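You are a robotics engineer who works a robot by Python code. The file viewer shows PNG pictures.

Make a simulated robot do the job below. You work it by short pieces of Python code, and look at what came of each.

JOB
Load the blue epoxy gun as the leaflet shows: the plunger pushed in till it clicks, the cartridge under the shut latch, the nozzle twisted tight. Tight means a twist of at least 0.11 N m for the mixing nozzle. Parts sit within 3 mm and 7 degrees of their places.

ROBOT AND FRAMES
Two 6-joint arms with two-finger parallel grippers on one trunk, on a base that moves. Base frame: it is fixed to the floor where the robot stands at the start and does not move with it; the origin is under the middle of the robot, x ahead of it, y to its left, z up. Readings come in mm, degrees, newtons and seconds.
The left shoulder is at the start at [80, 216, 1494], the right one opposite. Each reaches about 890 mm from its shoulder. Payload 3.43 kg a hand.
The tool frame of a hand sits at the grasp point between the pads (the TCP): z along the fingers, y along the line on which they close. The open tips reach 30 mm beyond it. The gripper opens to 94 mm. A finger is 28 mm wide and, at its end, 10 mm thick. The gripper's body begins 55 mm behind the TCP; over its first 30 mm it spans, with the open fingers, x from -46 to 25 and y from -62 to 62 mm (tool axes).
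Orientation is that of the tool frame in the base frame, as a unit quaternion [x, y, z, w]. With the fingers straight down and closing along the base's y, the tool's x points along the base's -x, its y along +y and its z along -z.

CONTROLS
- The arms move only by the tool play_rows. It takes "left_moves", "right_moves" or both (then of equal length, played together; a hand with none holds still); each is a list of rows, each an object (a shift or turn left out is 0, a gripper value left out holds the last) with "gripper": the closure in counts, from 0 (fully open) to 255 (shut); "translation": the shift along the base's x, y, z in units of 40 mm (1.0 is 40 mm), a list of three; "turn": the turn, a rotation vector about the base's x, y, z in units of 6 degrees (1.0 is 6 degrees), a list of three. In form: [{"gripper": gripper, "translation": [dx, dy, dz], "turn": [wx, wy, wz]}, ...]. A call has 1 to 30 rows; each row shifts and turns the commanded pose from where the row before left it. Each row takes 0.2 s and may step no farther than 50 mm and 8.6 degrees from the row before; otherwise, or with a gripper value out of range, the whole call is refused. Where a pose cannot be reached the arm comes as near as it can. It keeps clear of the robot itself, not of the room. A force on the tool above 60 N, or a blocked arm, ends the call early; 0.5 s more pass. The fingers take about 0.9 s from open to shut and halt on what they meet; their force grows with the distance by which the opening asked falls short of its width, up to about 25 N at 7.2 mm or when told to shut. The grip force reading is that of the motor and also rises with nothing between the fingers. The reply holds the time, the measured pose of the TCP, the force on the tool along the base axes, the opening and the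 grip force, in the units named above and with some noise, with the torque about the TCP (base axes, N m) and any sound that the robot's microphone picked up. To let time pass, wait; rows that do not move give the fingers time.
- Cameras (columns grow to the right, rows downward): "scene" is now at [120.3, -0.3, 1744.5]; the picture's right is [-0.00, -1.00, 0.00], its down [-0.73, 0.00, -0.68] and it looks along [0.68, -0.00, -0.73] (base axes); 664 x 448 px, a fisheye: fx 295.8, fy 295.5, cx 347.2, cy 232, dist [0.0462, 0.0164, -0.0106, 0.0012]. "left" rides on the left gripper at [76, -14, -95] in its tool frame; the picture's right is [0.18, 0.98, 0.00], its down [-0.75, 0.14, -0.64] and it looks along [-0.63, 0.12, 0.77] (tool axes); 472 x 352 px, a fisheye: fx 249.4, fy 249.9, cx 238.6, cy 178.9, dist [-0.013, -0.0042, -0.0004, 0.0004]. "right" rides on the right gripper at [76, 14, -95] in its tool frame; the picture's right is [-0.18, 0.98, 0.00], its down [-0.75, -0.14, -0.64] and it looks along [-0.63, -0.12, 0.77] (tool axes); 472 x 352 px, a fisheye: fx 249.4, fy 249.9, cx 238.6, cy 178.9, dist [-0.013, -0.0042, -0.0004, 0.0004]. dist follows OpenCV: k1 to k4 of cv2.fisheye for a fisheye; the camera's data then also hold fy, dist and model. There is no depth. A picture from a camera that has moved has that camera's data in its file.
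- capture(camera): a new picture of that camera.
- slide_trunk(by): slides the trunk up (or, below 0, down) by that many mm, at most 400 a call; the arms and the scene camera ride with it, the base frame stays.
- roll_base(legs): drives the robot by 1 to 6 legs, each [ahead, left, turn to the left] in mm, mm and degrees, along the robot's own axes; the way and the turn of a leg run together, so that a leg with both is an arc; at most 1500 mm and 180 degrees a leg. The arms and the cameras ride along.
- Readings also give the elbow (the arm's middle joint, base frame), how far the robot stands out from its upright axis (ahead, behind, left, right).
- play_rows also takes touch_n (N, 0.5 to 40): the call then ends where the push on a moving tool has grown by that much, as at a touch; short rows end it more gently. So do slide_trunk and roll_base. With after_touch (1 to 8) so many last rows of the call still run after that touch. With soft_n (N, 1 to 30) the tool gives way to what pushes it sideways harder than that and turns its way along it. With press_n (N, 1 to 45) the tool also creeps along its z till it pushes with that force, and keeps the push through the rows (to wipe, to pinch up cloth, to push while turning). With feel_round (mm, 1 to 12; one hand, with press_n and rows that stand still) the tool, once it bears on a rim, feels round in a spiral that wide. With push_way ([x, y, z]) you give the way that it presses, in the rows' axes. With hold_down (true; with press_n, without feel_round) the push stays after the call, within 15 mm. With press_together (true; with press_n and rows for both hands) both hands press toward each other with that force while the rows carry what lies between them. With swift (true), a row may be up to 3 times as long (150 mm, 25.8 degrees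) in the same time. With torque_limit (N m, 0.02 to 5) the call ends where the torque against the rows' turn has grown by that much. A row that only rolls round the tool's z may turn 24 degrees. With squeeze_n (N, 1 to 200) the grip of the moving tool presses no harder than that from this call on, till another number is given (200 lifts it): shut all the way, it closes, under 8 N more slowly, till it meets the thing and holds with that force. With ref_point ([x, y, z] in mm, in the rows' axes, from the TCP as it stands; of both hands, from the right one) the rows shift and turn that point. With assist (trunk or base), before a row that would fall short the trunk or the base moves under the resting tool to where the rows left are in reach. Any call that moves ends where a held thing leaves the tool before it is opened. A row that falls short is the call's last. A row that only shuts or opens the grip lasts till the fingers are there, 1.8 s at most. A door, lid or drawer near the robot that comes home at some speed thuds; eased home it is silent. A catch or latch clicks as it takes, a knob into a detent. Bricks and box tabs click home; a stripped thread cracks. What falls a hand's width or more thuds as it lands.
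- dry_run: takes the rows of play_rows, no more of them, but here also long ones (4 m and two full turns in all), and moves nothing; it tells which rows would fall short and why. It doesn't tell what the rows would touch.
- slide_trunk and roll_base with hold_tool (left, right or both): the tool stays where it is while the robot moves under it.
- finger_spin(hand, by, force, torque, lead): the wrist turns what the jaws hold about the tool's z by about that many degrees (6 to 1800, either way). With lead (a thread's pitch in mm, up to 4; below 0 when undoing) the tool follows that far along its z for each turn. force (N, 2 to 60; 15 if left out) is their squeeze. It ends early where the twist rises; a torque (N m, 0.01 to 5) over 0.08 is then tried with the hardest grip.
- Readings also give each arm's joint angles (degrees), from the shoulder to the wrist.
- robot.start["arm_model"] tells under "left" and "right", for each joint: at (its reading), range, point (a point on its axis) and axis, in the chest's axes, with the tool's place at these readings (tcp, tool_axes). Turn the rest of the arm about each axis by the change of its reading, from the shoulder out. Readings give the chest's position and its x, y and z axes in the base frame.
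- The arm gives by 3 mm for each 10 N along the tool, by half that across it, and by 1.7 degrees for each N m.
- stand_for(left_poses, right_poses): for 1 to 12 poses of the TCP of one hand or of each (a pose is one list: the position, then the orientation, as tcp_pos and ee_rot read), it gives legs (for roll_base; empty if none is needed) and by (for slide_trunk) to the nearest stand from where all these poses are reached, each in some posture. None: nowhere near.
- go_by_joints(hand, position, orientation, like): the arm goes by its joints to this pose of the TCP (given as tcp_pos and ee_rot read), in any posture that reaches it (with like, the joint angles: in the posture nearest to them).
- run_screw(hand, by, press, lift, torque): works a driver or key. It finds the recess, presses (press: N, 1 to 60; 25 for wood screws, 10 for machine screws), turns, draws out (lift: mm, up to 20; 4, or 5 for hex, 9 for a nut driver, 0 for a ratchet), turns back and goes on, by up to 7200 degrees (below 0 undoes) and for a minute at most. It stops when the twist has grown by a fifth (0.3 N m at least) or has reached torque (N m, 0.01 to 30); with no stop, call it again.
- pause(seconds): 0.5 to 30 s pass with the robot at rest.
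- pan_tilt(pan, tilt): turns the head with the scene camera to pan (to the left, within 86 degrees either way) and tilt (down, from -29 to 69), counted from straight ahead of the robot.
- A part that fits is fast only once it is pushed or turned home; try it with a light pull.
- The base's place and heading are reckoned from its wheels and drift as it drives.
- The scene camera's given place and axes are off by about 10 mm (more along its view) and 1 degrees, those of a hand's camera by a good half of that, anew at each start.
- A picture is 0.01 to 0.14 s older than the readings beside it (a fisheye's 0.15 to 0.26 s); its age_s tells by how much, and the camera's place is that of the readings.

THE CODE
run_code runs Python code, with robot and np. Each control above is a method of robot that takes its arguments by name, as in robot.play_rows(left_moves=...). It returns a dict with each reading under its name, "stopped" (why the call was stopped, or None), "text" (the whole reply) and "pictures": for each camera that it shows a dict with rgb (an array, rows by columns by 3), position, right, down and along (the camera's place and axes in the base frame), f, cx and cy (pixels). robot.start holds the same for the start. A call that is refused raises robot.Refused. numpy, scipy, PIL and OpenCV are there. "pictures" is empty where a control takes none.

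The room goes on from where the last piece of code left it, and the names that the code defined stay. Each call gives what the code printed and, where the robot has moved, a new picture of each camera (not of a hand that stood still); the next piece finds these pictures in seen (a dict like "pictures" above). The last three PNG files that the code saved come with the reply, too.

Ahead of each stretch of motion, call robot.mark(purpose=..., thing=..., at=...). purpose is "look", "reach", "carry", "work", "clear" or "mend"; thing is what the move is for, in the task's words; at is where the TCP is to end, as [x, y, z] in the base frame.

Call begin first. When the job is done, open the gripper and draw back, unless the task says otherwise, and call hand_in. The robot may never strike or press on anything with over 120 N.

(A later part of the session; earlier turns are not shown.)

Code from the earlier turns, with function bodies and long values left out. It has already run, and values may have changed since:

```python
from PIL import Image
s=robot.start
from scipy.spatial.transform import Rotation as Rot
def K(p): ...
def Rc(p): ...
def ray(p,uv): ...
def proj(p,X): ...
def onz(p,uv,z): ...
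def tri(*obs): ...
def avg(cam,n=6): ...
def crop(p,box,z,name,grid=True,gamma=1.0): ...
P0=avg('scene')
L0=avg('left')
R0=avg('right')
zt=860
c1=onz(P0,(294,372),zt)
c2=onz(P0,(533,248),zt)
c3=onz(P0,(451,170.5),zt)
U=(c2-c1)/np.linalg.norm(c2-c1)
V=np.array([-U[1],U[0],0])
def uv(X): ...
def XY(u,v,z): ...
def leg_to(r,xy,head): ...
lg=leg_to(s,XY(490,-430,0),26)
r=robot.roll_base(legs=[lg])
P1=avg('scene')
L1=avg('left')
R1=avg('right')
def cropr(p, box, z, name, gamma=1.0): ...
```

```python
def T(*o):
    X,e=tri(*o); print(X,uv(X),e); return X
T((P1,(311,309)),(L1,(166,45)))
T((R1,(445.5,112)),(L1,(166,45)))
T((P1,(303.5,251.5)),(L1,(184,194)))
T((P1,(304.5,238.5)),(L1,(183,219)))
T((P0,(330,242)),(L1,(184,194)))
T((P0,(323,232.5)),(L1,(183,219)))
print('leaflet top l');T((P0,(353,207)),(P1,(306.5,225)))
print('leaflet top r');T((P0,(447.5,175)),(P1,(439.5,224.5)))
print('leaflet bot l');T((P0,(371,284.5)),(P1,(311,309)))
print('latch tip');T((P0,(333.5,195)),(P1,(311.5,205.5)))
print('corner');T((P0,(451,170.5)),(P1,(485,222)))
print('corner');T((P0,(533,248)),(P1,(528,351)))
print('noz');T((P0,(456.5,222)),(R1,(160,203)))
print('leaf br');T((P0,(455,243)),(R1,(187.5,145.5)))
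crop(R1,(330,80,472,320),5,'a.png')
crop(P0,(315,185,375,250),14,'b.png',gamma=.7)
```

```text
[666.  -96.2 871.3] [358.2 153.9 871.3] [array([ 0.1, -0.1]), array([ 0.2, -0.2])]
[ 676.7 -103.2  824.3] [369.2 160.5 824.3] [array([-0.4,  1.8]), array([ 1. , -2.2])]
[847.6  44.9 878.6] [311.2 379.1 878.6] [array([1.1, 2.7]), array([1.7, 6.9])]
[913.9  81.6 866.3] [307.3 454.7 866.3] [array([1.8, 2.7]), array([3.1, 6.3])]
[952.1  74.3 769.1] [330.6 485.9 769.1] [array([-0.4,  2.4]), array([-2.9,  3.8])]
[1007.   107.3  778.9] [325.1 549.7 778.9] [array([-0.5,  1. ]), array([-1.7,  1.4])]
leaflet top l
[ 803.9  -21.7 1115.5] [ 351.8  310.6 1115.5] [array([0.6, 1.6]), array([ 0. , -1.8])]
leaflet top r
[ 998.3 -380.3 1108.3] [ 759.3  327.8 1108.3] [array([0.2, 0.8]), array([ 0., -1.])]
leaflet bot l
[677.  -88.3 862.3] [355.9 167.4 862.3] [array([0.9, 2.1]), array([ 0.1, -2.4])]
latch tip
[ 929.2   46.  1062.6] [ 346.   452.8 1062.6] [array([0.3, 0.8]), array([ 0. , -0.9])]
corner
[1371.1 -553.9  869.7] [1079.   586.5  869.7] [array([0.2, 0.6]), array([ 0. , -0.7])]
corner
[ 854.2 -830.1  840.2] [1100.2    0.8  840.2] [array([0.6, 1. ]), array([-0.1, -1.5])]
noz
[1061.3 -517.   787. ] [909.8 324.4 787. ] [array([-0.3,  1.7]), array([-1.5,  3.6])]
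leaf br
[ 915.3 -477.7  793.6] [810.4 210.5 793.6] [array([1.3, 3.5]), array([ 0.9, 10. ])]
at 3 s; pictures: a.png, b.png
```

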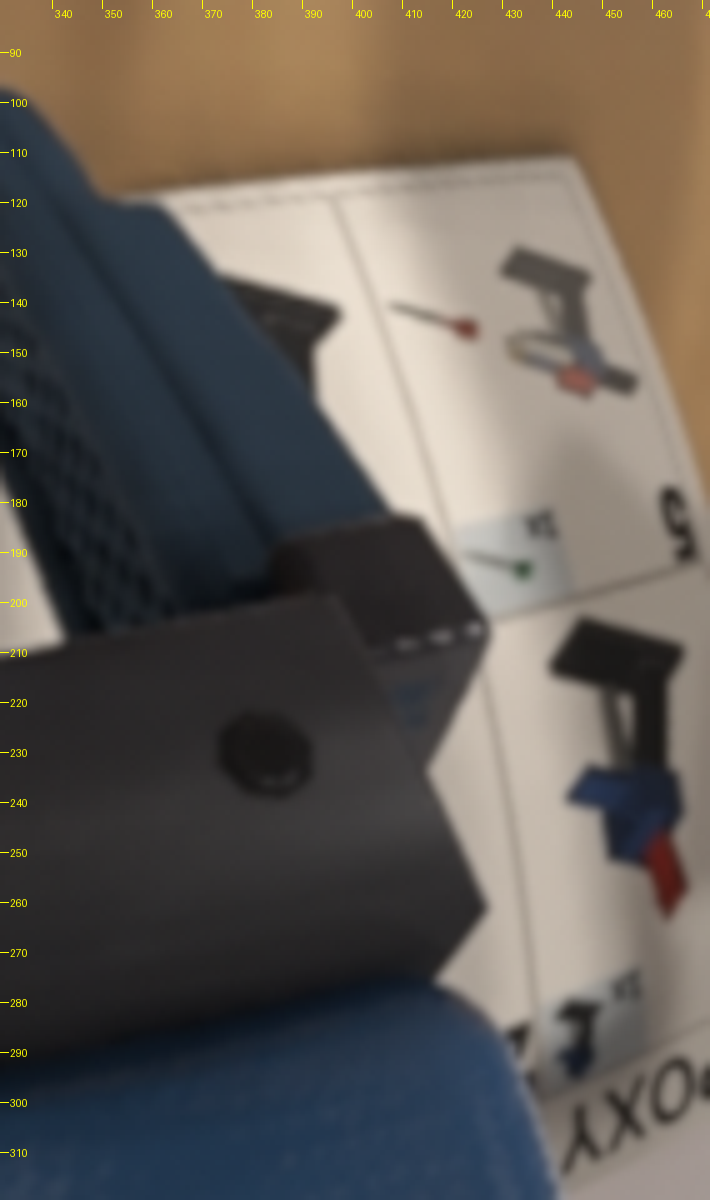

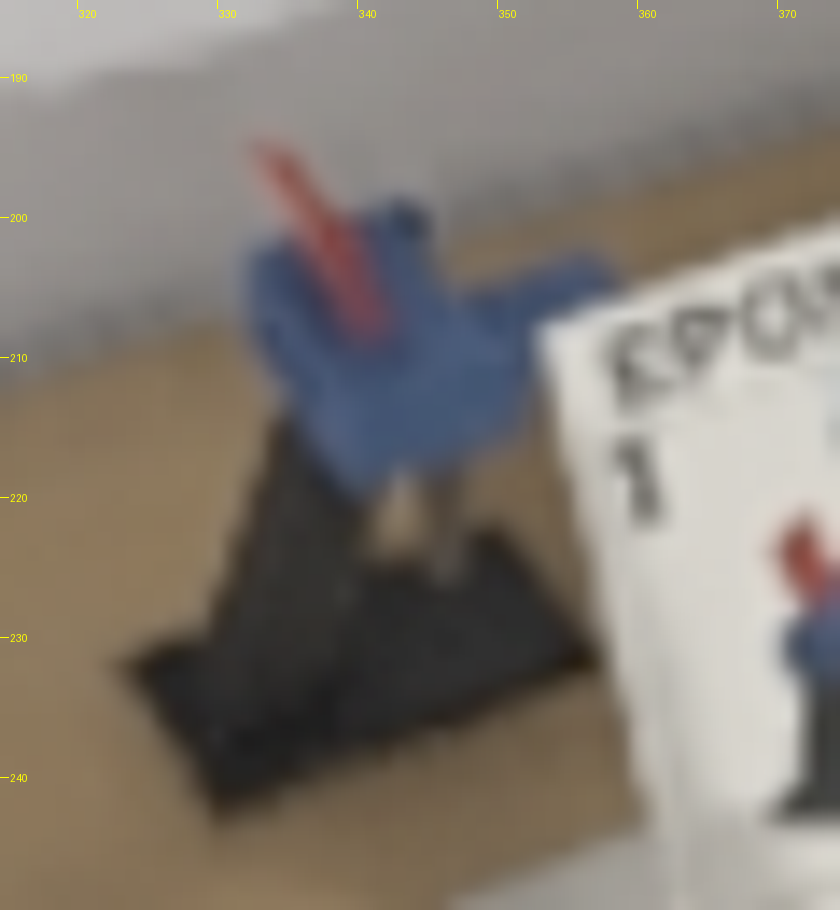

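```python
from scipy.spatial.transform import Slerp
from scipy.interpolate import CubicSpline, PchipInterpolator
from scipy.optimize import least_squares
AM=s['arm_model']
Z=np.array([0,0,1.])
last=r
def pose(h,r=None):
    r=r or last
    return np.array(r[h+'_tcp_pos'],float),Rot.from_quat(r[h+'_ee_rot'])
def W(a): return a[0]*U+a[1]*V+a[2]*Z     # table-frame vector to base frame
def TV(a): a=np.asarray(a,float); return np.array([a@U,a@V,a[2]])
def ori(zt_,yt_):
    z=W(np.array(zt_,float));z/=np.linalg.norm(z);y=W(np.array(yt_,float));y-=z*(y@z);y/=np.linalg.norm(y)
    return Rot.from_matrix(np.array([np.cross(y,z),y,z]).T)
DOWN=ori([0,0,-1],[-1,0,0])
def ro(yaw=0,tilt=0,roll=0):
    # yaw (left +) about vertical, tilt forward about tool y, roll about tool z
    return Rot.from_rotvec(Z*np.radians(yaw))*Rot.from_rotvec(U*np.radians(tilt))*DOWN*Rot.from_rotvec([0,0,np.radians(roll)])
def fk(h,q,ch=None):
    m=AM[h];R_=np.eye(3);t=np.zeros(3);pts=[]
    for i in range(7):
        pts.append(R_@np.array(m['point'][i])+t)
        if i==2: continue
        a=np.array(m['axis'][i]);a/=np.linalg.norm(a);p=np.array(m['point'][i])
        Q=Rot.from_rotvec(a*np.radians(q[i]-m['at'][i])).as_matrix()
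        t=R_@(p-Q@p)+t;R_=R_@Q
    tcp=R_@np.array(m['tcp'])+t;Rt=R_@np.array(m['tool_axes']).T
    cp,cR=ch if ch is not None else chest()
    return cR@tcp+cp,Rot.from_matrix(cR@Rt),np.array(pts)@cR.T+cp
def chest(r=None):
    r=r or last
    return np.array(r['chest position'],float),np.array(r['chest axes']).T
def chest_at(u,v,hd=0,z=1493): return XY(u,v,z),Rot.from_rotvec(Z*(np.arctan2(V[1],V[0])+np.radians(hd))).as_matrix()
def ik(h,p,R_,q0=None,ch=None):
    m=AM[h];idx=[0,1,3,4,5,6];rg=np.array(m['range'])[idx]
    q0=np.array(last[h+'_joint angles'] if q0 is None else q0,float)
    def f(x):
        q=np.zeros(7);q[idx]=x;a,b,_=fk(h,q,ch)
        return np.r_[a-p,200*(b*R_.inv()).as_rotvec()]
    o=least_squares(f,np.clip(q0[idx],rg[:,0]+.1,rg[:,1]-.1),bounds=(rg[:,0],rg[:,1]),max_nfev=60)
    q=np.zeros(7);q[idx]=o.x
    return q,np.linalg.norm(o.fun)
def path(h,wps,step=32,astep=6.0,n=None,start=None,ease=True):
    p0,R0_=start if start is not None else pose(h)
    P=[p0]+[np.array(w[0],float) for w in wps];Rs=[R0_]+[w[1] for w in wps]
    seg=[max(np.linalg.norm(P[i+1]-P[i])/step,np.degrees((Rs[i+1]*Rs[i].inv()).magnitude())/astep,1e-3) for i in range(len(P)-1)]
    tt=np.r_[0,np.cumsum(seg)]
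    Pt=np.array([uv(p) for p in P])
    sp=PchipInterpolator(tt,Pt) if len(P)>2 else (lambda t: Pt[0]+(Pt[1]-Pt[0])*t/tt[-1])
    sl=Slerp(tt,Rot.concatenate(Rs))
    if n is None: n=int(np.ceil(tt[-1]))+(2 if ease and tt[-1]>1.5 else 0)
    w=np.ones(n)
    if ease and n>=4: w[0]=.4;w[-1]=.35;w[1]=.8;w[-2]=.75
    ts=np.minimum(np.cumsum(w)/w.sum()*tt[-1],tt[-1])
    return [(p0,R0_)]+[(XY(*sp(t)),sl(t)) for t in ts]
def rows(ps,g=None):
    out=[]
    for i in range(len(ps)-1):
        d={'translation':((ps[i+1][0]-ps[i][0])/40).tolist(),'turn':(np.degrees((ps[i+1][1]*ps[i][1].inv()).as_rotvec())/6).tolist()}
        if g is not None:
            gg=g[i] if hasattr(g,'__len__') else g
            if gg is not None: d['gripper']=int(round(gg))
        out.append(d)
    return out
def gr(mm): return int(np.clip(round(255*(1-mm/94)),0,255))
def show(r):
    print('t',r['t'],'stopped',r['stopped'])
    for h in('left','right'):
        p,R_=pose(h,r);M=R_.as_matrix()
        print(h,uv(p),'z',np.round(TV(M[:,2]),3).tolist(),'y',np.round(TV(M[:,1]),3).tolist(),'F',TV(r[h+'_ft_force']),'T',np.round(TV(r[h+'_wrist_torque']),3).tolist(),'open',r[h+'_opening'],'grip',r[h+'_grasp_force'],'q',r[h+'_joint angles'])
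    known=('t:','left_','right_','trunk travel','robot x','stands out','chest','head pan')
    for l in r['text'].split('\n'):
        if not l.startswith(known): print('  >>',l)
def play(**k):
    global last
    last=robot.play_rows(**k);show(last);return last
def check(h,ps,ch=None,q=None,every=1):
    for i,(p,R_) in enumerate(ps):
        q,e=ik(h,p,R_,q,ch)
        if i%every==0 or i==len(ps)-1 or e>1:
            pts=fk(h,q,ch)[2];print(i,uv(p),q,round(e,1),'elb',uv(pts[3]),'wr',uv(pts[5]))
    return q
show(last)
print(uv(last['chest position']))
ps=path('left',[(XY(370,165,1105),ro(-6,18)),(XY(520,190,1130),ro(-12,36))])
check('left',ps,every=2)
print(robot.dry_run(left_moves=rows(ps))['text'])
```

```text
t 2.9 stopped None
left [ 273.6  173.2 1052.3] z [-0.002, -0.002, -1.0] y [-1.0, -0.03, 0.002] F [ 1.4  0.9 -0.1] T [-0.027, 0.036, -0.02] open 93.6 grip 0.0 q [-1.4, 29.6, 0.0, 78.1, 0.0, -107.7, 1.4]
right [ 707.6   74.8 1029.7] z [-0.0, -0.002, -1.0] y [-1.0, -0.03, 0.0] F [-0.3 -0.9 -0.5] T [0.013, 0.005, -0.01] open 94.0 grip 0.1 q [1.7, 11.2, 0.0, 102.0, 0.0, -113.2, -1.7]
[ 494.8 -424.6 1492.6]
0 [ 273.6  173.2 1052.3] [  -1.5   29.7    0.    78.     0.  -107.7    1.5] 0.0 elb [ 275.2 -140.4 1196.4] wr [ 274.1  173.4 1257.3]
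2 [ 302.5  168.5 1072.4] [  -4.6   26.5    0.    86.8    0.1 -107.7    2.3] 0.0 elb [ 285.9 -157.2 1185.3] wr [ 301.7  148.8 1276.5]
4 [ 352.5  165.2 1099.2] [ -10.5   23.     0.    96.5   -0.8 -104.6    3.8] 0.0 elb [ 302.7 -178.5 1173.7] wr [ 347.7  112.8 1297.3]
6 [ 405.   166.7 1114.1] [-16.7  21.4   0.  100.2  -2.6 -99.3   6.6] 0.0 elb [ 319.1 -190.8 1169.1] wr [ 394.3   89.3 1303.6]
8 [ 459.9  174.9 1125.2] [-22.9  21.9   0.   99.6  -5.3 -92.8  10. ] 0.0 elb [ 337.3 -193.7 1170.6] wr [ 442.4   77.  1304.4]
10 [ 509.8  187.1 1129.9] [-28.   23.5   0.   95.9  -8.2 -85.4  12.9] 0.0 elb [ 355.  -192.1 1175.2] wr [ 486.    72.4 1298.1]
11 [ 520.  190. 1130.] [-29.   23.9   0.   94.8  -8.9 -83.6  13.5] 0.0 elb [ 358.8 -191.4 1176.5] wr [ 494.9   72.1 1295.8]
every row is in reach
at 3 s; pictures: scene
```

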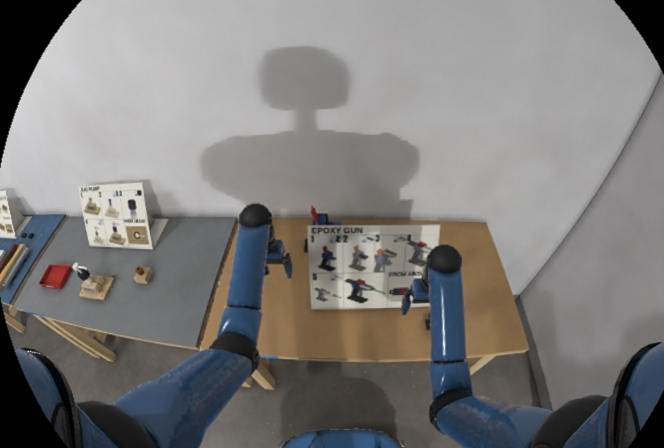

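```python
def rel(p,h,r):
    tp,R_=pose(h,r);M=R_.as_matrix()
    return M.T@(p['position']-tp),M.T@Rc(p)
CAM={'left':rel(L1,'left',r),'right':rel(R1,'right',r)}
print(CAM['left'][0],np.round(CAM['left'][1],3).tolist(),CAM['right'][0])
def camat(h,p,R_):
    c=dict(L1 if h=='left' else R1);M=R_.as_matrix();c['position']=p+M@CAM[h][0];A=M@CAM[h][1]
    c['right'],c['down'],c['along']=A.T;return c
a,b,c_=XY(356,165,860),XY(352,310,1113),XY(759,327,1108)
nL=np.cross(b-a,c_-a);nL/=np.linalg.norm(nL)
def onpl(p,q,X0,n): d=ray(p,q);return p['position']+d*((X0-p['position'])@n)/(d@n)
pan={k:onpl(P1,q,a,nL) for k,q in dict(p2=(356,258),p2t=(356,244),p3=(383,258),p3t=(390,246),p4=(420,255),p6=(365,290)).items()}
for P_,R_ in[(XY(520,190,1130),ro(-12,36)),(XY(530,180,1150),ro(-15,45)),(XY(530,200,1160),ro(-20,40))]:
    c=camat('left',P_,R_);print(uv(c['position']))
    for k,X in pan.items(): print('  ',k,uv(X),proj(c,X),round(np.linalg.norm(X-c['position'])))
```

```text
[ 75.2 -13.7 -96. ] [[0.185, -0.754, -0.631], [0.983, 0.141, 0.119], [-0.001, -0.642, 0.767]] [ 75.2  13.7 -94.3]
[ 509.    72.4 1163.5]
   p2 [ 502.4  261.1 1015. ] [274.4  78.4] 240
   p2t [ 501.4  284.1 1055.2] [271.9 126.8] 238
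   p3 [ 587.   264.2 1013.3] [188.1  75.6] 256
   p3t [ 606.8  284.9 1047.6] [167.9 114.5] 261
   p4 [ 705.5  273.4 1019.2] [96.4 89.8] 316
   p6 [534.4 205.9 916. ] [247.7 -23.6] 282
[ 511.9   59.5 1164.7]
   p2 [ 502.4  261.1 1015. ] [295.5  49.3] 251
   p2t [ 501.4  284.1 1055.2] [293.   95.4] 250
   p3 [ 587.   264.2 1013.3] [211.   45.8] 266
   p3t [ 606.8  284.9 1047.6] [191.9  83.1] 271
   p4 [ 705.5  273.4 1019.2] [119.2  61.1] 323
   p6 [534.4 205.9 916. ] [267.2 -50.2] 289
[ 502.1   83.2 1185.2]
   p2 [ 502.4  261.1 1015. ] [298.5  39. ] 246
   p2t [ 501.4  284.1 1055.2] [299.6  86.3] 239
   p3 [ 587.   264.2 1013.3] [213.2  42.1] 264
   p3t [ 606.8  284.9 1047.6] [195.4  80.8] 266
   p4 [ 705.5  273.4 1019.2] [123.9  64.5] 324
   p6 [534.4 205.9 916. ] [262.9 -53.1] 298
at 3 s; pictures: none, as the robot has not moved
```

```python
tgt=XY(525,210,1135)
ps=path('left',[(XY(370,172,1105),ro(-8,18)),(tgt,ro(-20,37))])
robot.mark(purpose='look',thing='leaflet',at=tgt.tolist())
play(left_moves=rows(ps))
L2=avg('left')
cropr(L2,(40,10,360,170),5,'a.png')
cropr(L2,(170,20,340,150),8,'b.png')
```

```text
t 5.3 stopped None
left [ 521.5  209.9 1136.2] z [0.204, 0.565, -0.8] y [-0.941, 0.338, -0.001] F [ 0.4  0.  -0.5] T [-0.018, 0.009, 0.01] open 93.6 grip 0.1 q [-26.5, 26.1, 0.0, 91.8, -3.0, -81.2, 4.5]
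right [ 704.7   73.6 1030.9] z [-0.0, 0.0, -1.0] y [-1.0, -0.028, 0.0] F [ 0.5  0.3 -0.5] T [-0.013, -0.027, -0.01] open 94.0 grip 0.2 q [1.7, 11.2, 0.0, 102.0, 0.0, -113.2, -1.7]
  >> left joints allow a turn about the tool's z of: [170.0, -160.0]
at 5 s; pictures: scene, left, a.png, b.png
```

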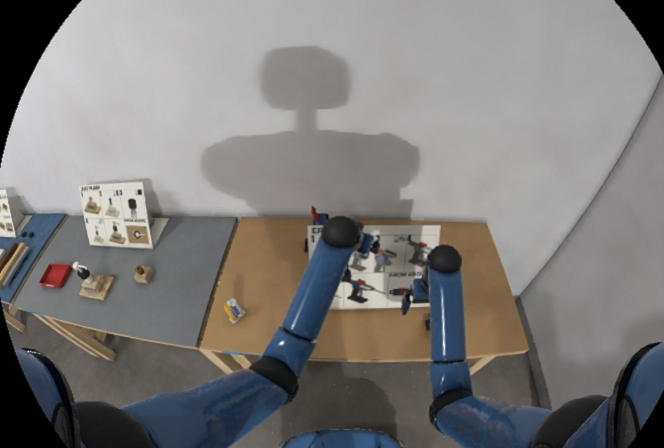

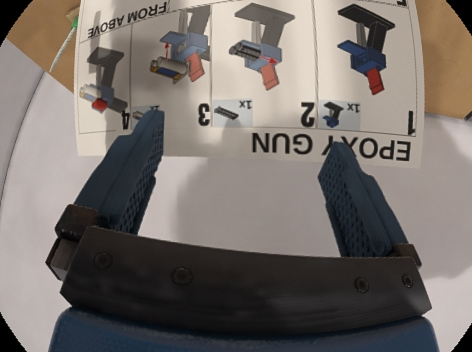

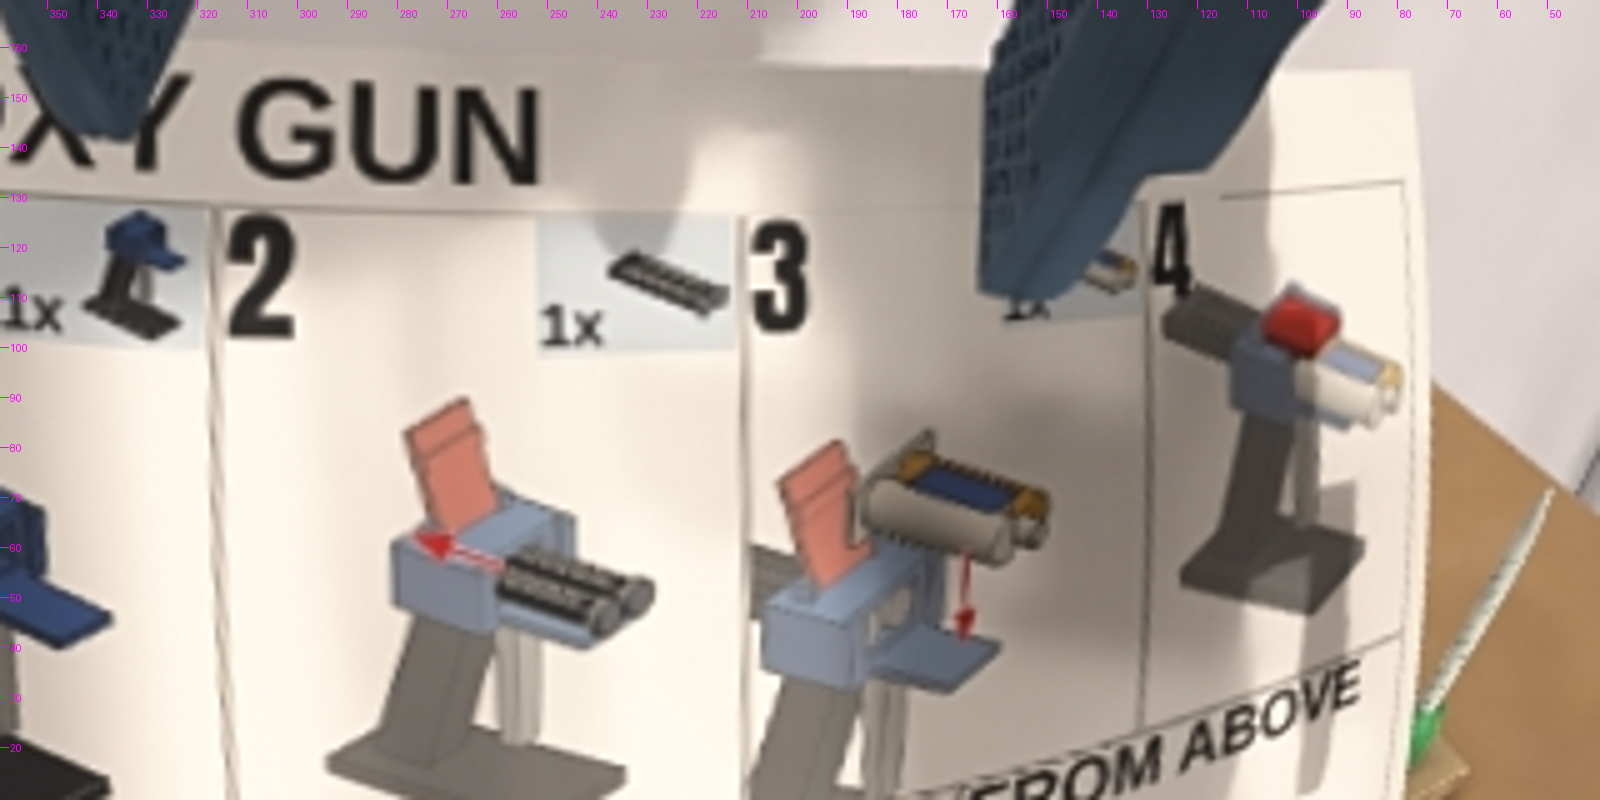

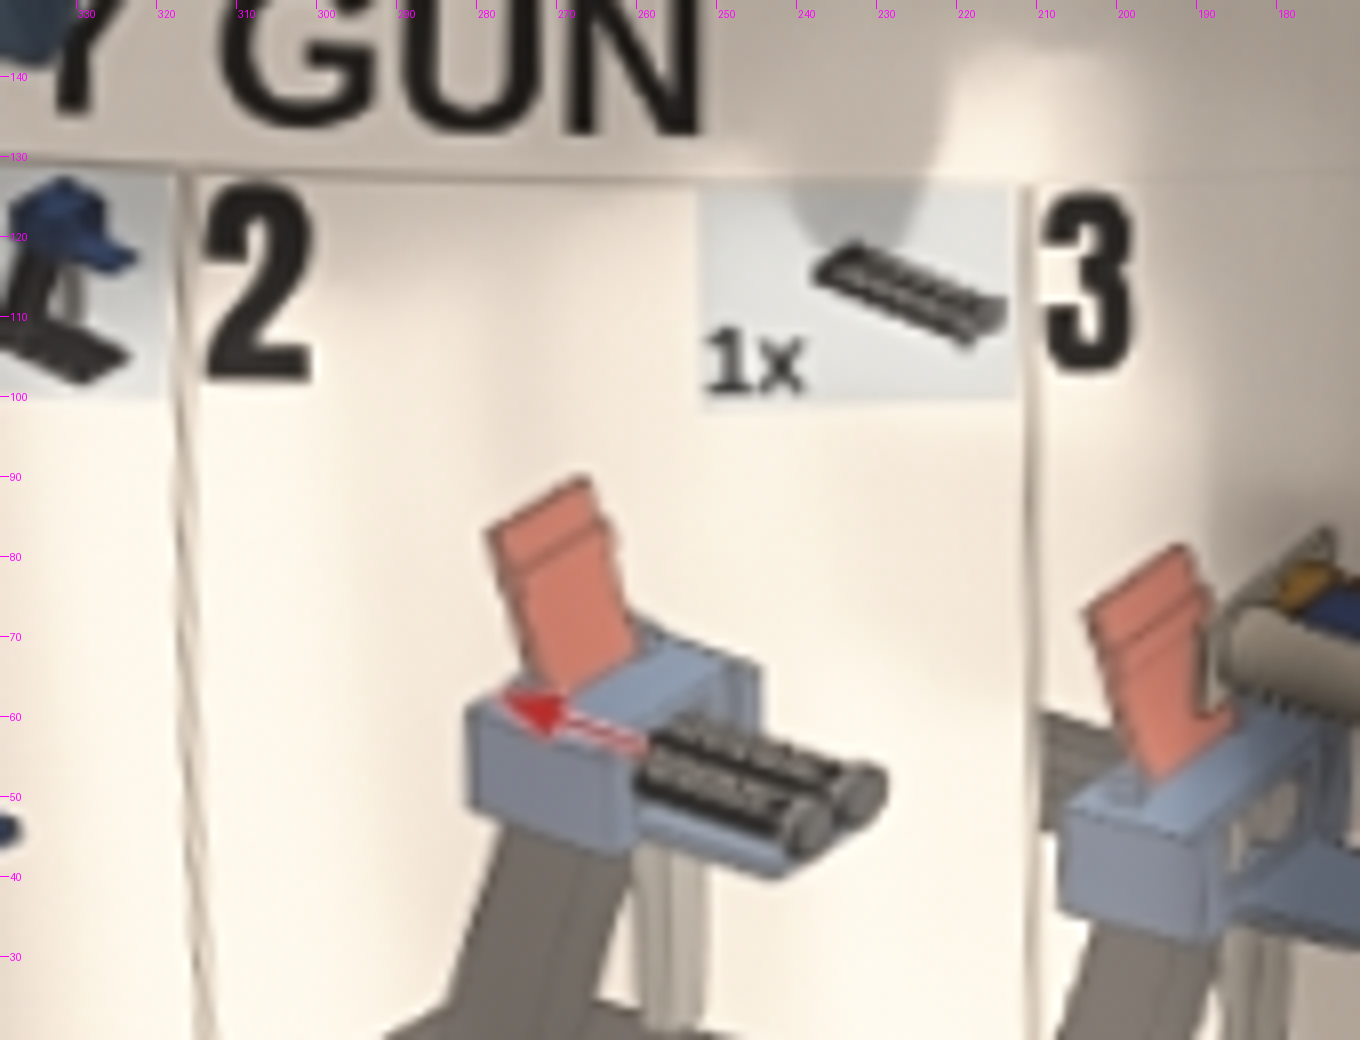

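```python
print('leaflet checks')
T((L1,(47,129)),(L2,(320,-1)))
T((L1,(14,249)),(L2,(316.5,128.5)))
T((L1,(43,176)),(L2,(337,46.5)))
T((L1,(56,146)),(L2,(338,11)))
for z in (850,870,890):
    print(z,[uv(onz(R1,q,z)) for q in [(109,105),(116,121),(190.5,80.5),(197,108)]])
psl=path('left',[(XY(520,250,1190),ro(-10,36)),(XY(490,390,1190),ro(12,30))],n=18)
check('left',psl,every=6)
psr=path('right',[(XY(835,95,985),ro(90,30))],n=18)
check('right',psr,every=3)
c=camat('left',*psl[-1]);print(uv(c['position']),[proj(c,XY(*q)) for q in[(400,450,1000),(310,430,860),(600,450,860),(750,480,860)]])
c=camat('right',*psr[-1]);print(uv(c['position']),[proj(c,XY(*q)) for q in[(840,100,870),(750,100,870)]])
```

```text
leaflet checks
[ 784.9 -161.8  958.1] [469.3 232.  958.1] [array([-0.3,  1.9]), array([-0.1, -2. ])]
[ 850.  -135.6 1065.1] [ 474.4  302.  1065.1] [array([ 0.1, -0.7]), array([0. , 0.8])]
[ 804.8 -136.8  997. ] [455.6 260.9 997. ] [array([-0.1,  0.7]), array([-0. , -0.7])]
[ 787.4 -141.7  966.1] [452.4 243.  966.1] [array([ 0.1, -0.7]), array([0.1, 0.7])]
850 [array([875.1,  78.6, 850. ]), array([874.3, 102.8, 850. ]), array([762.1,  73.7, 850. ]), array([762.6, 109.2, 850. ])]
870 [array([862. ,  72.8, 870. ]), array([861.3,  95.3, 870. ]), array([757.3,  68.3, 870. ]), array([757.7, 101.2, 870. ])]
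890 [array([849.,  67., 890.]), array([848.3,  87.8, 890. ]), array([752.5,  62.9, 890. ]), array([752.9,  93.2, 890. ])]
0 [ 521.5  209.9 1136.2] [-26.6  26.3   0.   91.3  -3.1 -80.9   4.6] 0.0 elb [ 354.2 -176.7 1185.4] wr [ 479.8   94.  1300.1]
6 [ 520.  250. 1190.] [-26.8  36.1   0.   85.1  -8.8 -86.2  12.9] 0.0 elb [ 375.9 -132.1 1222.8] wr [ 499.1  131.3 1355.8]
12 [ 509.   316.5 1190. ] [-24.9  48.9   0.   62.  -13.2 -80.9  23.8] 0.0 elb [ 389.8  -79.2 1283.4] wr [ 511.9  205.6 1362.4]
17 [ 491.5  384.5 1190. ] [-22.2  73.5   0.   12.5 -17.6 -59.8  37. ] 5.4 elb [ 398.3  -17.4 1426. ] wr [ 508.4  276.7 1366.6]
18 [ 490.  390. 1190.] [-22.   73.4   0.   12.5 -17.7 -59.3  37.4] 9.8 elb [ 396.7  -16.9 1425.9] wr [ 505.6  277.8 1366.4]
0 [ 704.7   73.6 1030.9] [   1.8   11.2    0.   101.9    0.  -113.1   -1.8] 0.0 elb [ 704.  -233.1 1145.5] wr [ 704.7   73.6 1235.9]
3 [ 722.3   76.5 1024.7] [   6.1   10.     0.   102.2    3.9 -109.7  -16.2] 0.0 elb [ 711.3 -240.5 1143.4] wr [ 734.8   66.5 1229.1]
6 [ 746.3   80.4 1016.3] [  12.2    9.7    0.   100.5   10.3 -106.4  -36.5] 0.0 elb [ 721.6 -244.  1142.8] wr [ 778.4   61.5 1217.8]
9 [ 770.3   84.4 1007.8] [  18.3   11.     0.    96.4   16.8 -105.   -57.1] 0.0 elb [ 733.8 -238.6 1145.2] wr [ 823.3   62.5 1204.6]
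12 [794.2  88.3 999.4] [  23.5   14.     0.    89.6   22.4 -105.4  -77.7] 0.0 elb [ 749.8 -224.9 1151.2] wr [ 867.8   69.6 1189.8]
15 [818.2  92.2 990.9] [  27.7   18.6    0.    80.2   26.2 -106.8  -98.3] 0.0 elb [ 769.9 -204.4 1162.2] wr [ 910.1   82.7 1173.9]
18 [835.  95. 985.] [  30.    22.7    0.    71.9   27.6 -107.8 -112.8] 0.0 elb [ 786.2 -186.4 1173.8] wr [ 937.5   94.9 1162.6]
[ 526.9  282.2 1235.6] [array([303.7,  59.7]), array([347.4,  22.5]), array([174.8, -35.9]), array([ 87.7, -30.6])]
[ 947.3   81.3 1029.1] [array([215.9,  27.5]), array([236.2,  98.6])]
at 5 s; pictures: none, as the robot has not moved
```

```python
tl=XY(485,360,1190);tr=XY(835,88,965)
psl=path('left',[(XY(520,245,1188),ro(-10,36)),(tl,ro(12,28))],n=19)
psr=path('right',[(tr,ro(90,30))],n=19)
check('left',psl,every=20)
print(robot.dry_run(left_moves=rows(psl),right_moves=rows(psr))['text'])
robot.mark(purpose='reach',thing='plunger',at=tr.tolist())
play(left_moves=rows(psl),right_moves=rows(psr,gr(62)))
L3=avg('left');R3=avg('right')
cropr(L3,(200,0,400,150),7,'a.png',gamma=.75)
crop(R3,(130,0,330,180),6,'b.png',gamma=.75)
```

```text
0 [ 521.5  209.9 1136.2] [-26.6  26.3   0.   91.3  -3.1 -80.9   4.6] 0.0 elb [ 354.2 -176.7 1185.4] wr [ 479.8   94.  1300.1]
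19 [ 485.  360. 1190.] [-22.3  63.6   0.   34.  -15.2 -74.   33.7] 0.0 elb [ 392.6  -33.4 1365.6] wr [ 505.   265.8 1371. ]
every row is in reach
t 9.6 stopped None
left [ 485.7  359.6 1189.2] z [-0.098, 0.464, -0.881] y [-0.979, -0.204, 0.002] F [ 0.4  0.  -0.8] T [0.009, 0.04, -0.03] open 93.6 grip 0.1 q [-22.2, 62.9, 0.0, 35.4, -15.3, -74.4, 33.2]
right [833.8  88.2 964.8] z [-0.5, -0.003, -0.866] y [0.004, -1.0, 0.001] F [ 0.  -0.2  1.1] T [-0.045, -0.0, 0.0] open 62.1 grip 0.0 q [30.2, 22.0, 0.0, 69.5, 27.0, -105.2, -114.7]
  >> left joints allow a turn about the tool's z of: [200.0, -130.0]
  >> right joints allow a turn about the tool's z of: [280.0, -50.0]
at 10 s; pictures: scene, right, left, a.png, b.png
```

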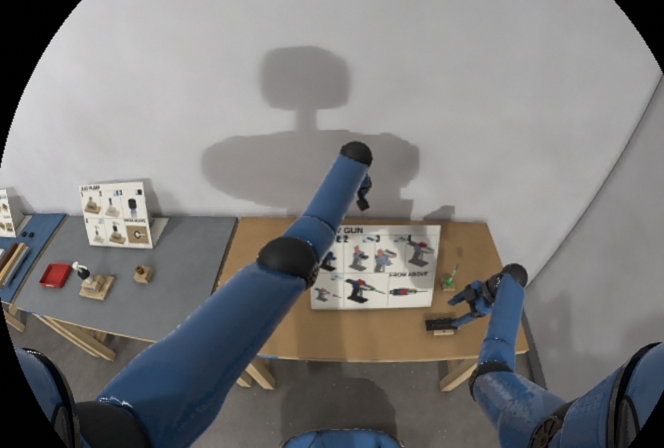

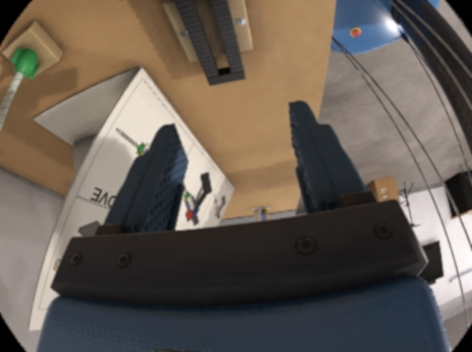

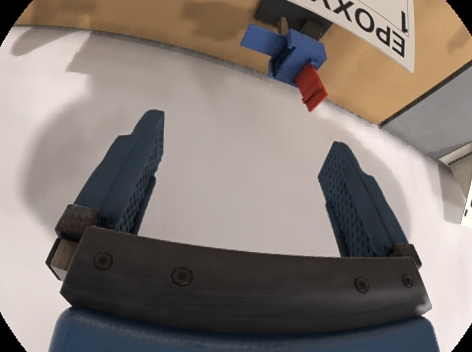

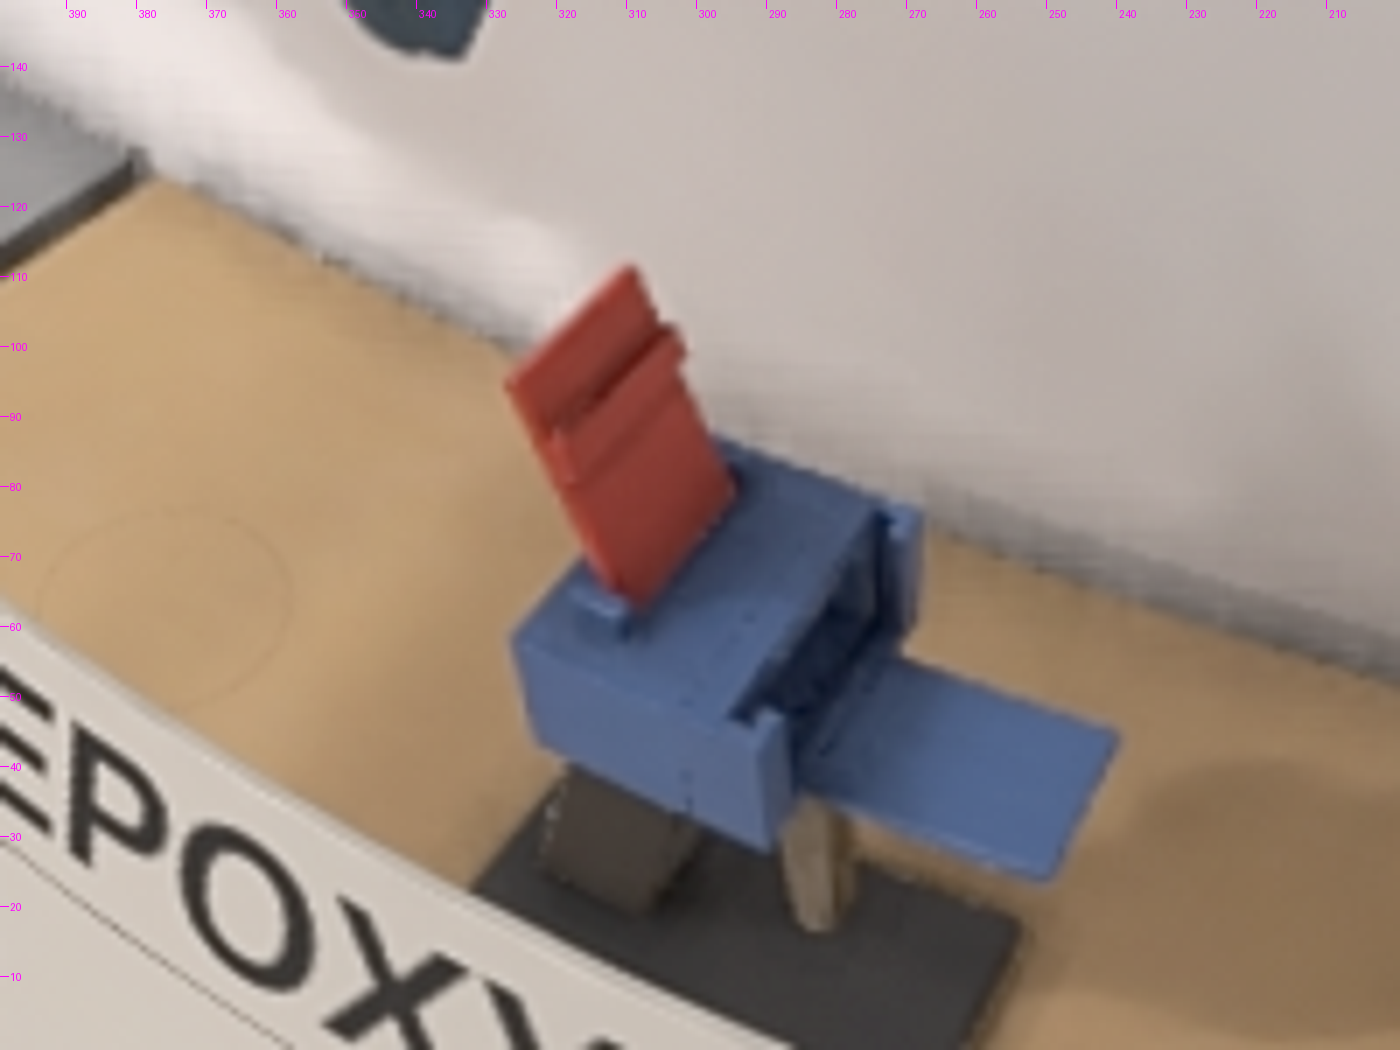

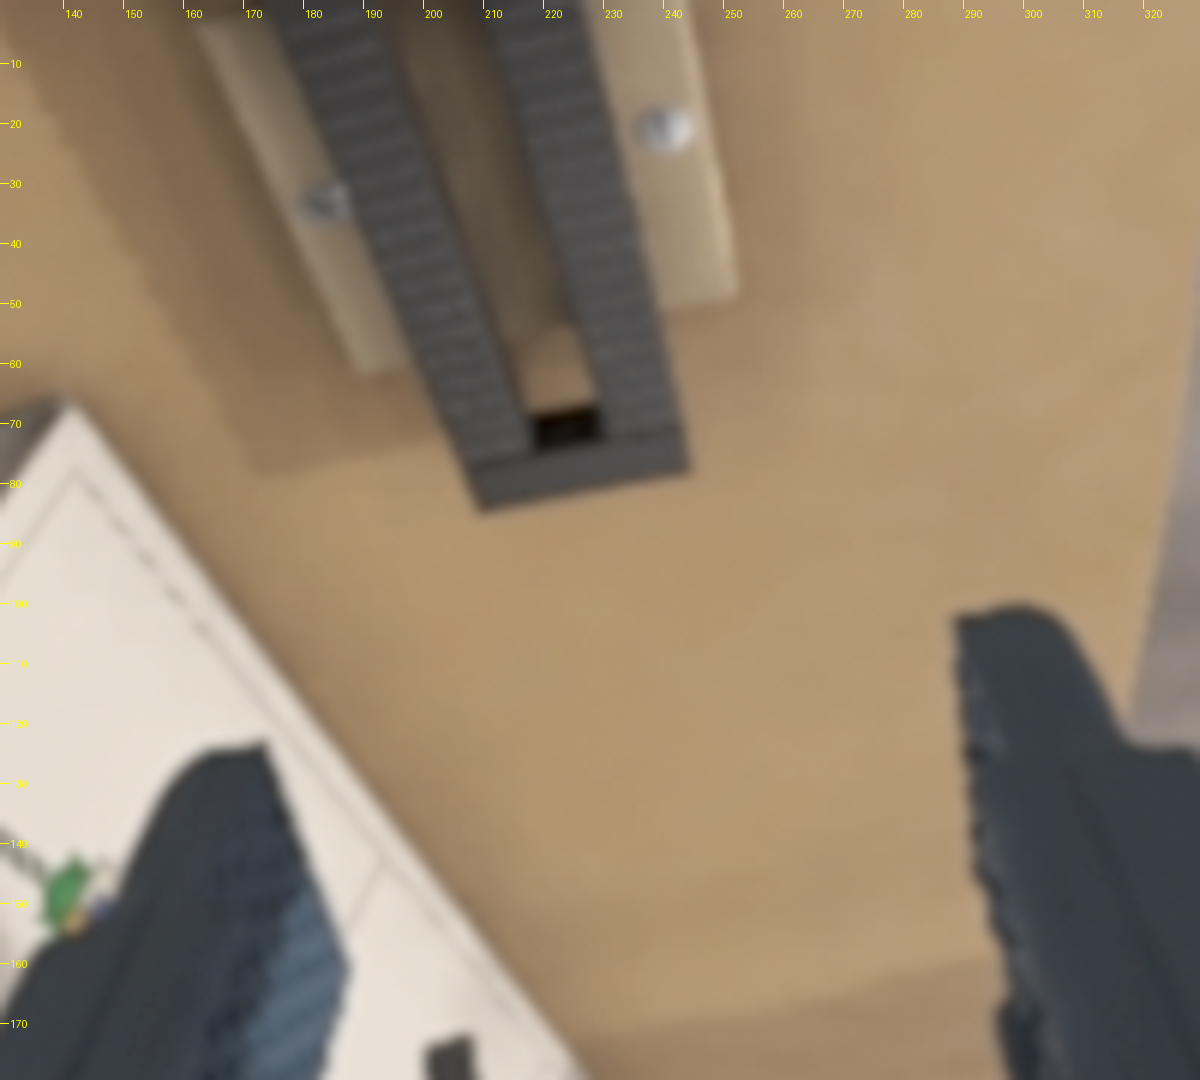

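```python
print('plunger')
T((R1,(197,108)),(R3,(209.3,84.5)))
T((R1,(190.5,80.5)),(R3,(244.5,78)))
T((R1,(143,86.5)),(R3,(240.5,21)))
T((R1,(154,118)),(R3,(184,33)))
T((R1,(187.5,145.5)),(R3,(141,67)))
T((R1,(169.5,72.5)),(R3,(252.5,48.5)))
T((R1,(160,203)),(R3,(25,63)))
print('leaflet tl');T((L2,(424,168)),(L3,(413,72)))
P3=avg('scene')
crop(P3,(410,255,480,345),12,'a.png',gamma=.8)
crop(R1,(95,60,215,140),12,'b.png',gamma=.6)
crop(R3,(0,0,160,150),7,'c.png',gamma=.8)
```

```text
plunger
[ 812.  -478.6  835.9] [765.9 117.3 835.9] [array([0.5, 1.7]), array([ 2. , -1.1])]
[ 779.1 -494.   835.2] [765.3  80.9 835.2] [array([0.9, 2.4]), array([ 2.9, -1.3])]
[ 802.1 -554.4  828.9] [829.6  75.1 828.9] [array([0.8, 1.6]), array([ 2.7, -1.1])]
[ 844.8 -533.5  828.4] [829.6 122.6 828.4] [array([0.6, 1.7]), array([ 2.6, -1.5])]
[ 882.3 -480.6  819.1] [798.5 179.6 819.1] [array([0.3, 1.6]), array([ 1.9, -1.4])]
[ 779.1 -523.5  822.9] [791.8  68.  822.9] [array([1.1, 2.4]), array([ 3.3, -1.4])]
[1001.7 -508.   833.6] [875.6 274.8 833.6] [array([-0.1,  1.6]), array([ 2. , -1.9])]
leaflet tl
[ 805.4  -34.9 1092.4] [ 364.3  306.2 1092.4] [array([-0.9, -0.8]), array([1.1, 1. ])]
at 10 s; pictures: a.png, b.png, c.png
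```

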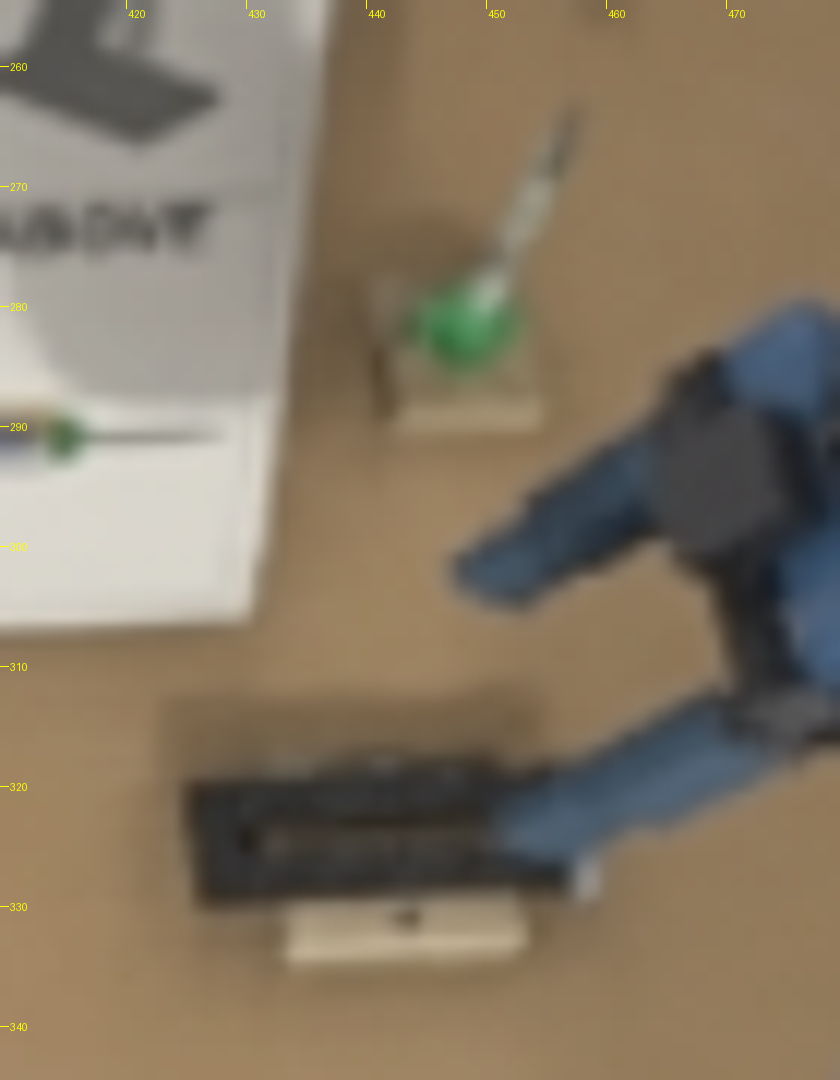

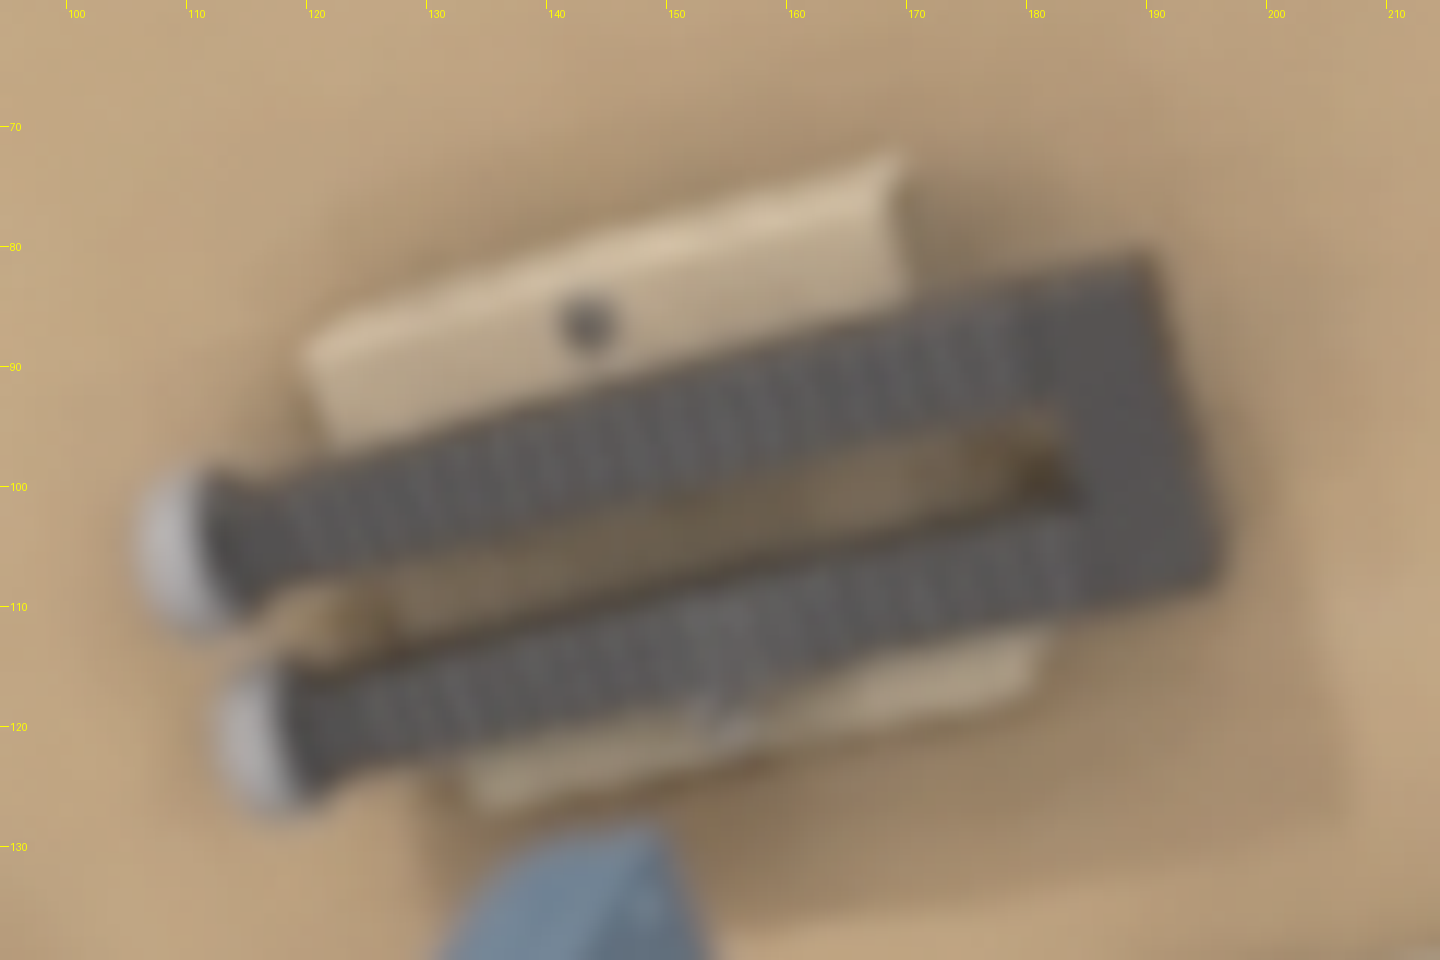

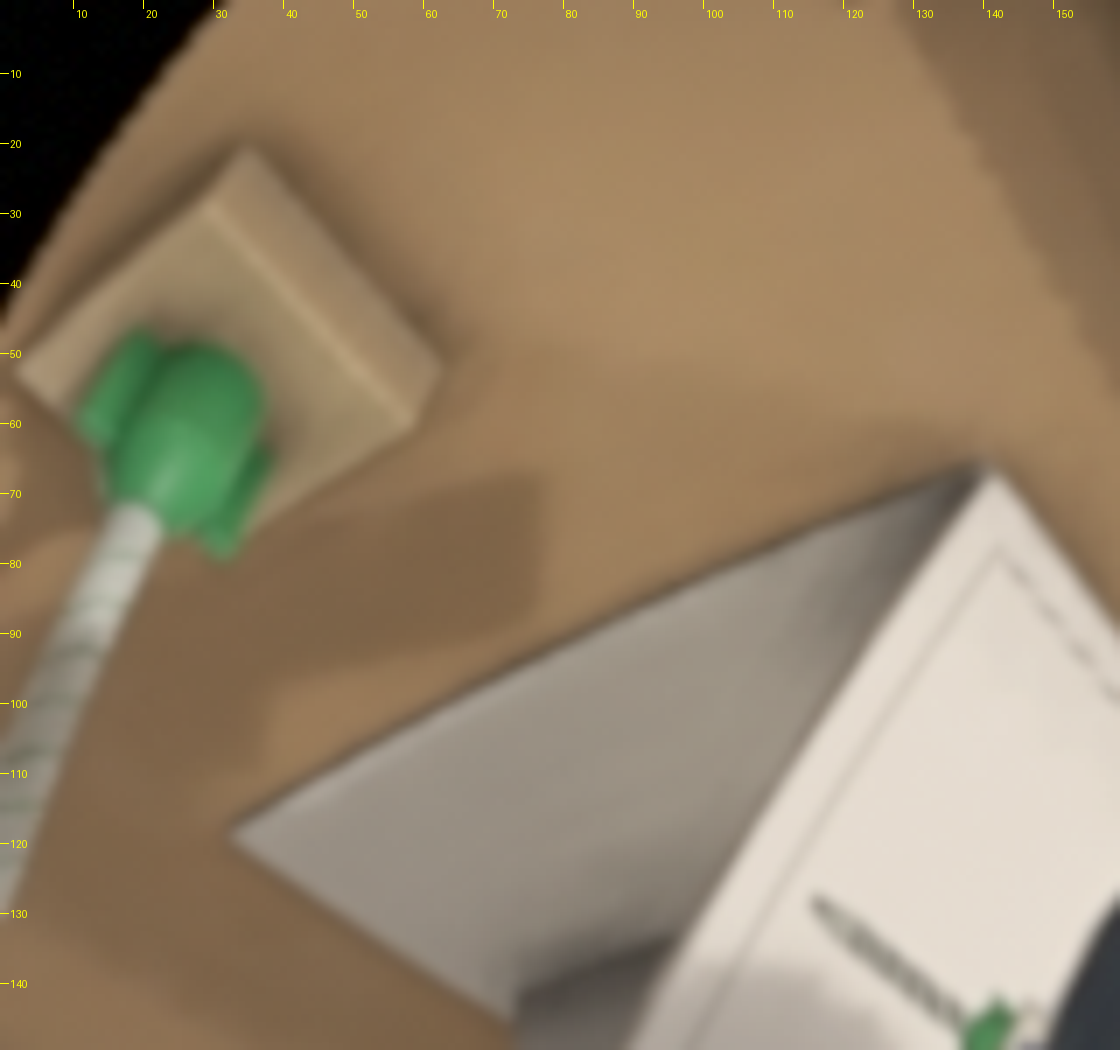

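```python
def tiles(items,name,h=12,z=12,cols=5,gamma=.7):
    from PIL import ImageDraw
    n=len(items);S=(2*h+1)*z;rows_=(n+cols-1)//cols
    out=Image.new('RGB',(min(cols,n)*(S+4),rows_*(S+4)))
    for i,it in enumerate(items):
        p,q=it[:2];u0,v0=int(round(q[0])),int(round(q[1]))
        a=(255*(p['rgb']/255.)**gamma).astype(np.uint8)
        im=Image.fromarray(a).crop((u0-h,v0-h,u0+h+1,v0+h+1)).resize((S,S),Image.BICUBIC);d=ImageDraw.Draw(im)
        x=(q[0]-u0+h+.5)*z;y=(q[1]-v0+h+.5)*z
        for s_ in(-1,1):
            d.line([(x+s_*4,y),(x+s_*14,y)],fill=(255,0,255));d.line([(x,y+s_*4),(x,y+s_*14)],fill=(255,0,255))
        d.text((2,2),'%d %s %.1f,%.1f'%(i,it[2] if len(it)>2 else '',q[0],q[1]),fill=(255,255,0))
        out.paste(im,((i%cols)*(S+4),(i//cols)*(S+4)))
    out.save(name)
tiles([(L3,q) for q in[(103,261),(182,276),(361.5,284.5),(407,280),(163,111),(163,157),(334,141.5),(318,177)]]+[(R1,q) for q in[(76,258.5),(123,259.5),(305.5,245),(382.5,230),(317.5,98.5),(318,140),(149,129),(164,164)]]+[(R3,q) for q in[(288.5,102),(174,123),(187.5,161),(291,143)]],'a.png',h=14,z=10,gamma=.55)
crop(L3,(60,95,200,245),8,'b.png',gamma=.6)
crop(L3,(300,125,440,275),8,'c.png',gamma=.6)
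```

```text
at 10 s; pictures: a.png, b.png, c.png
```

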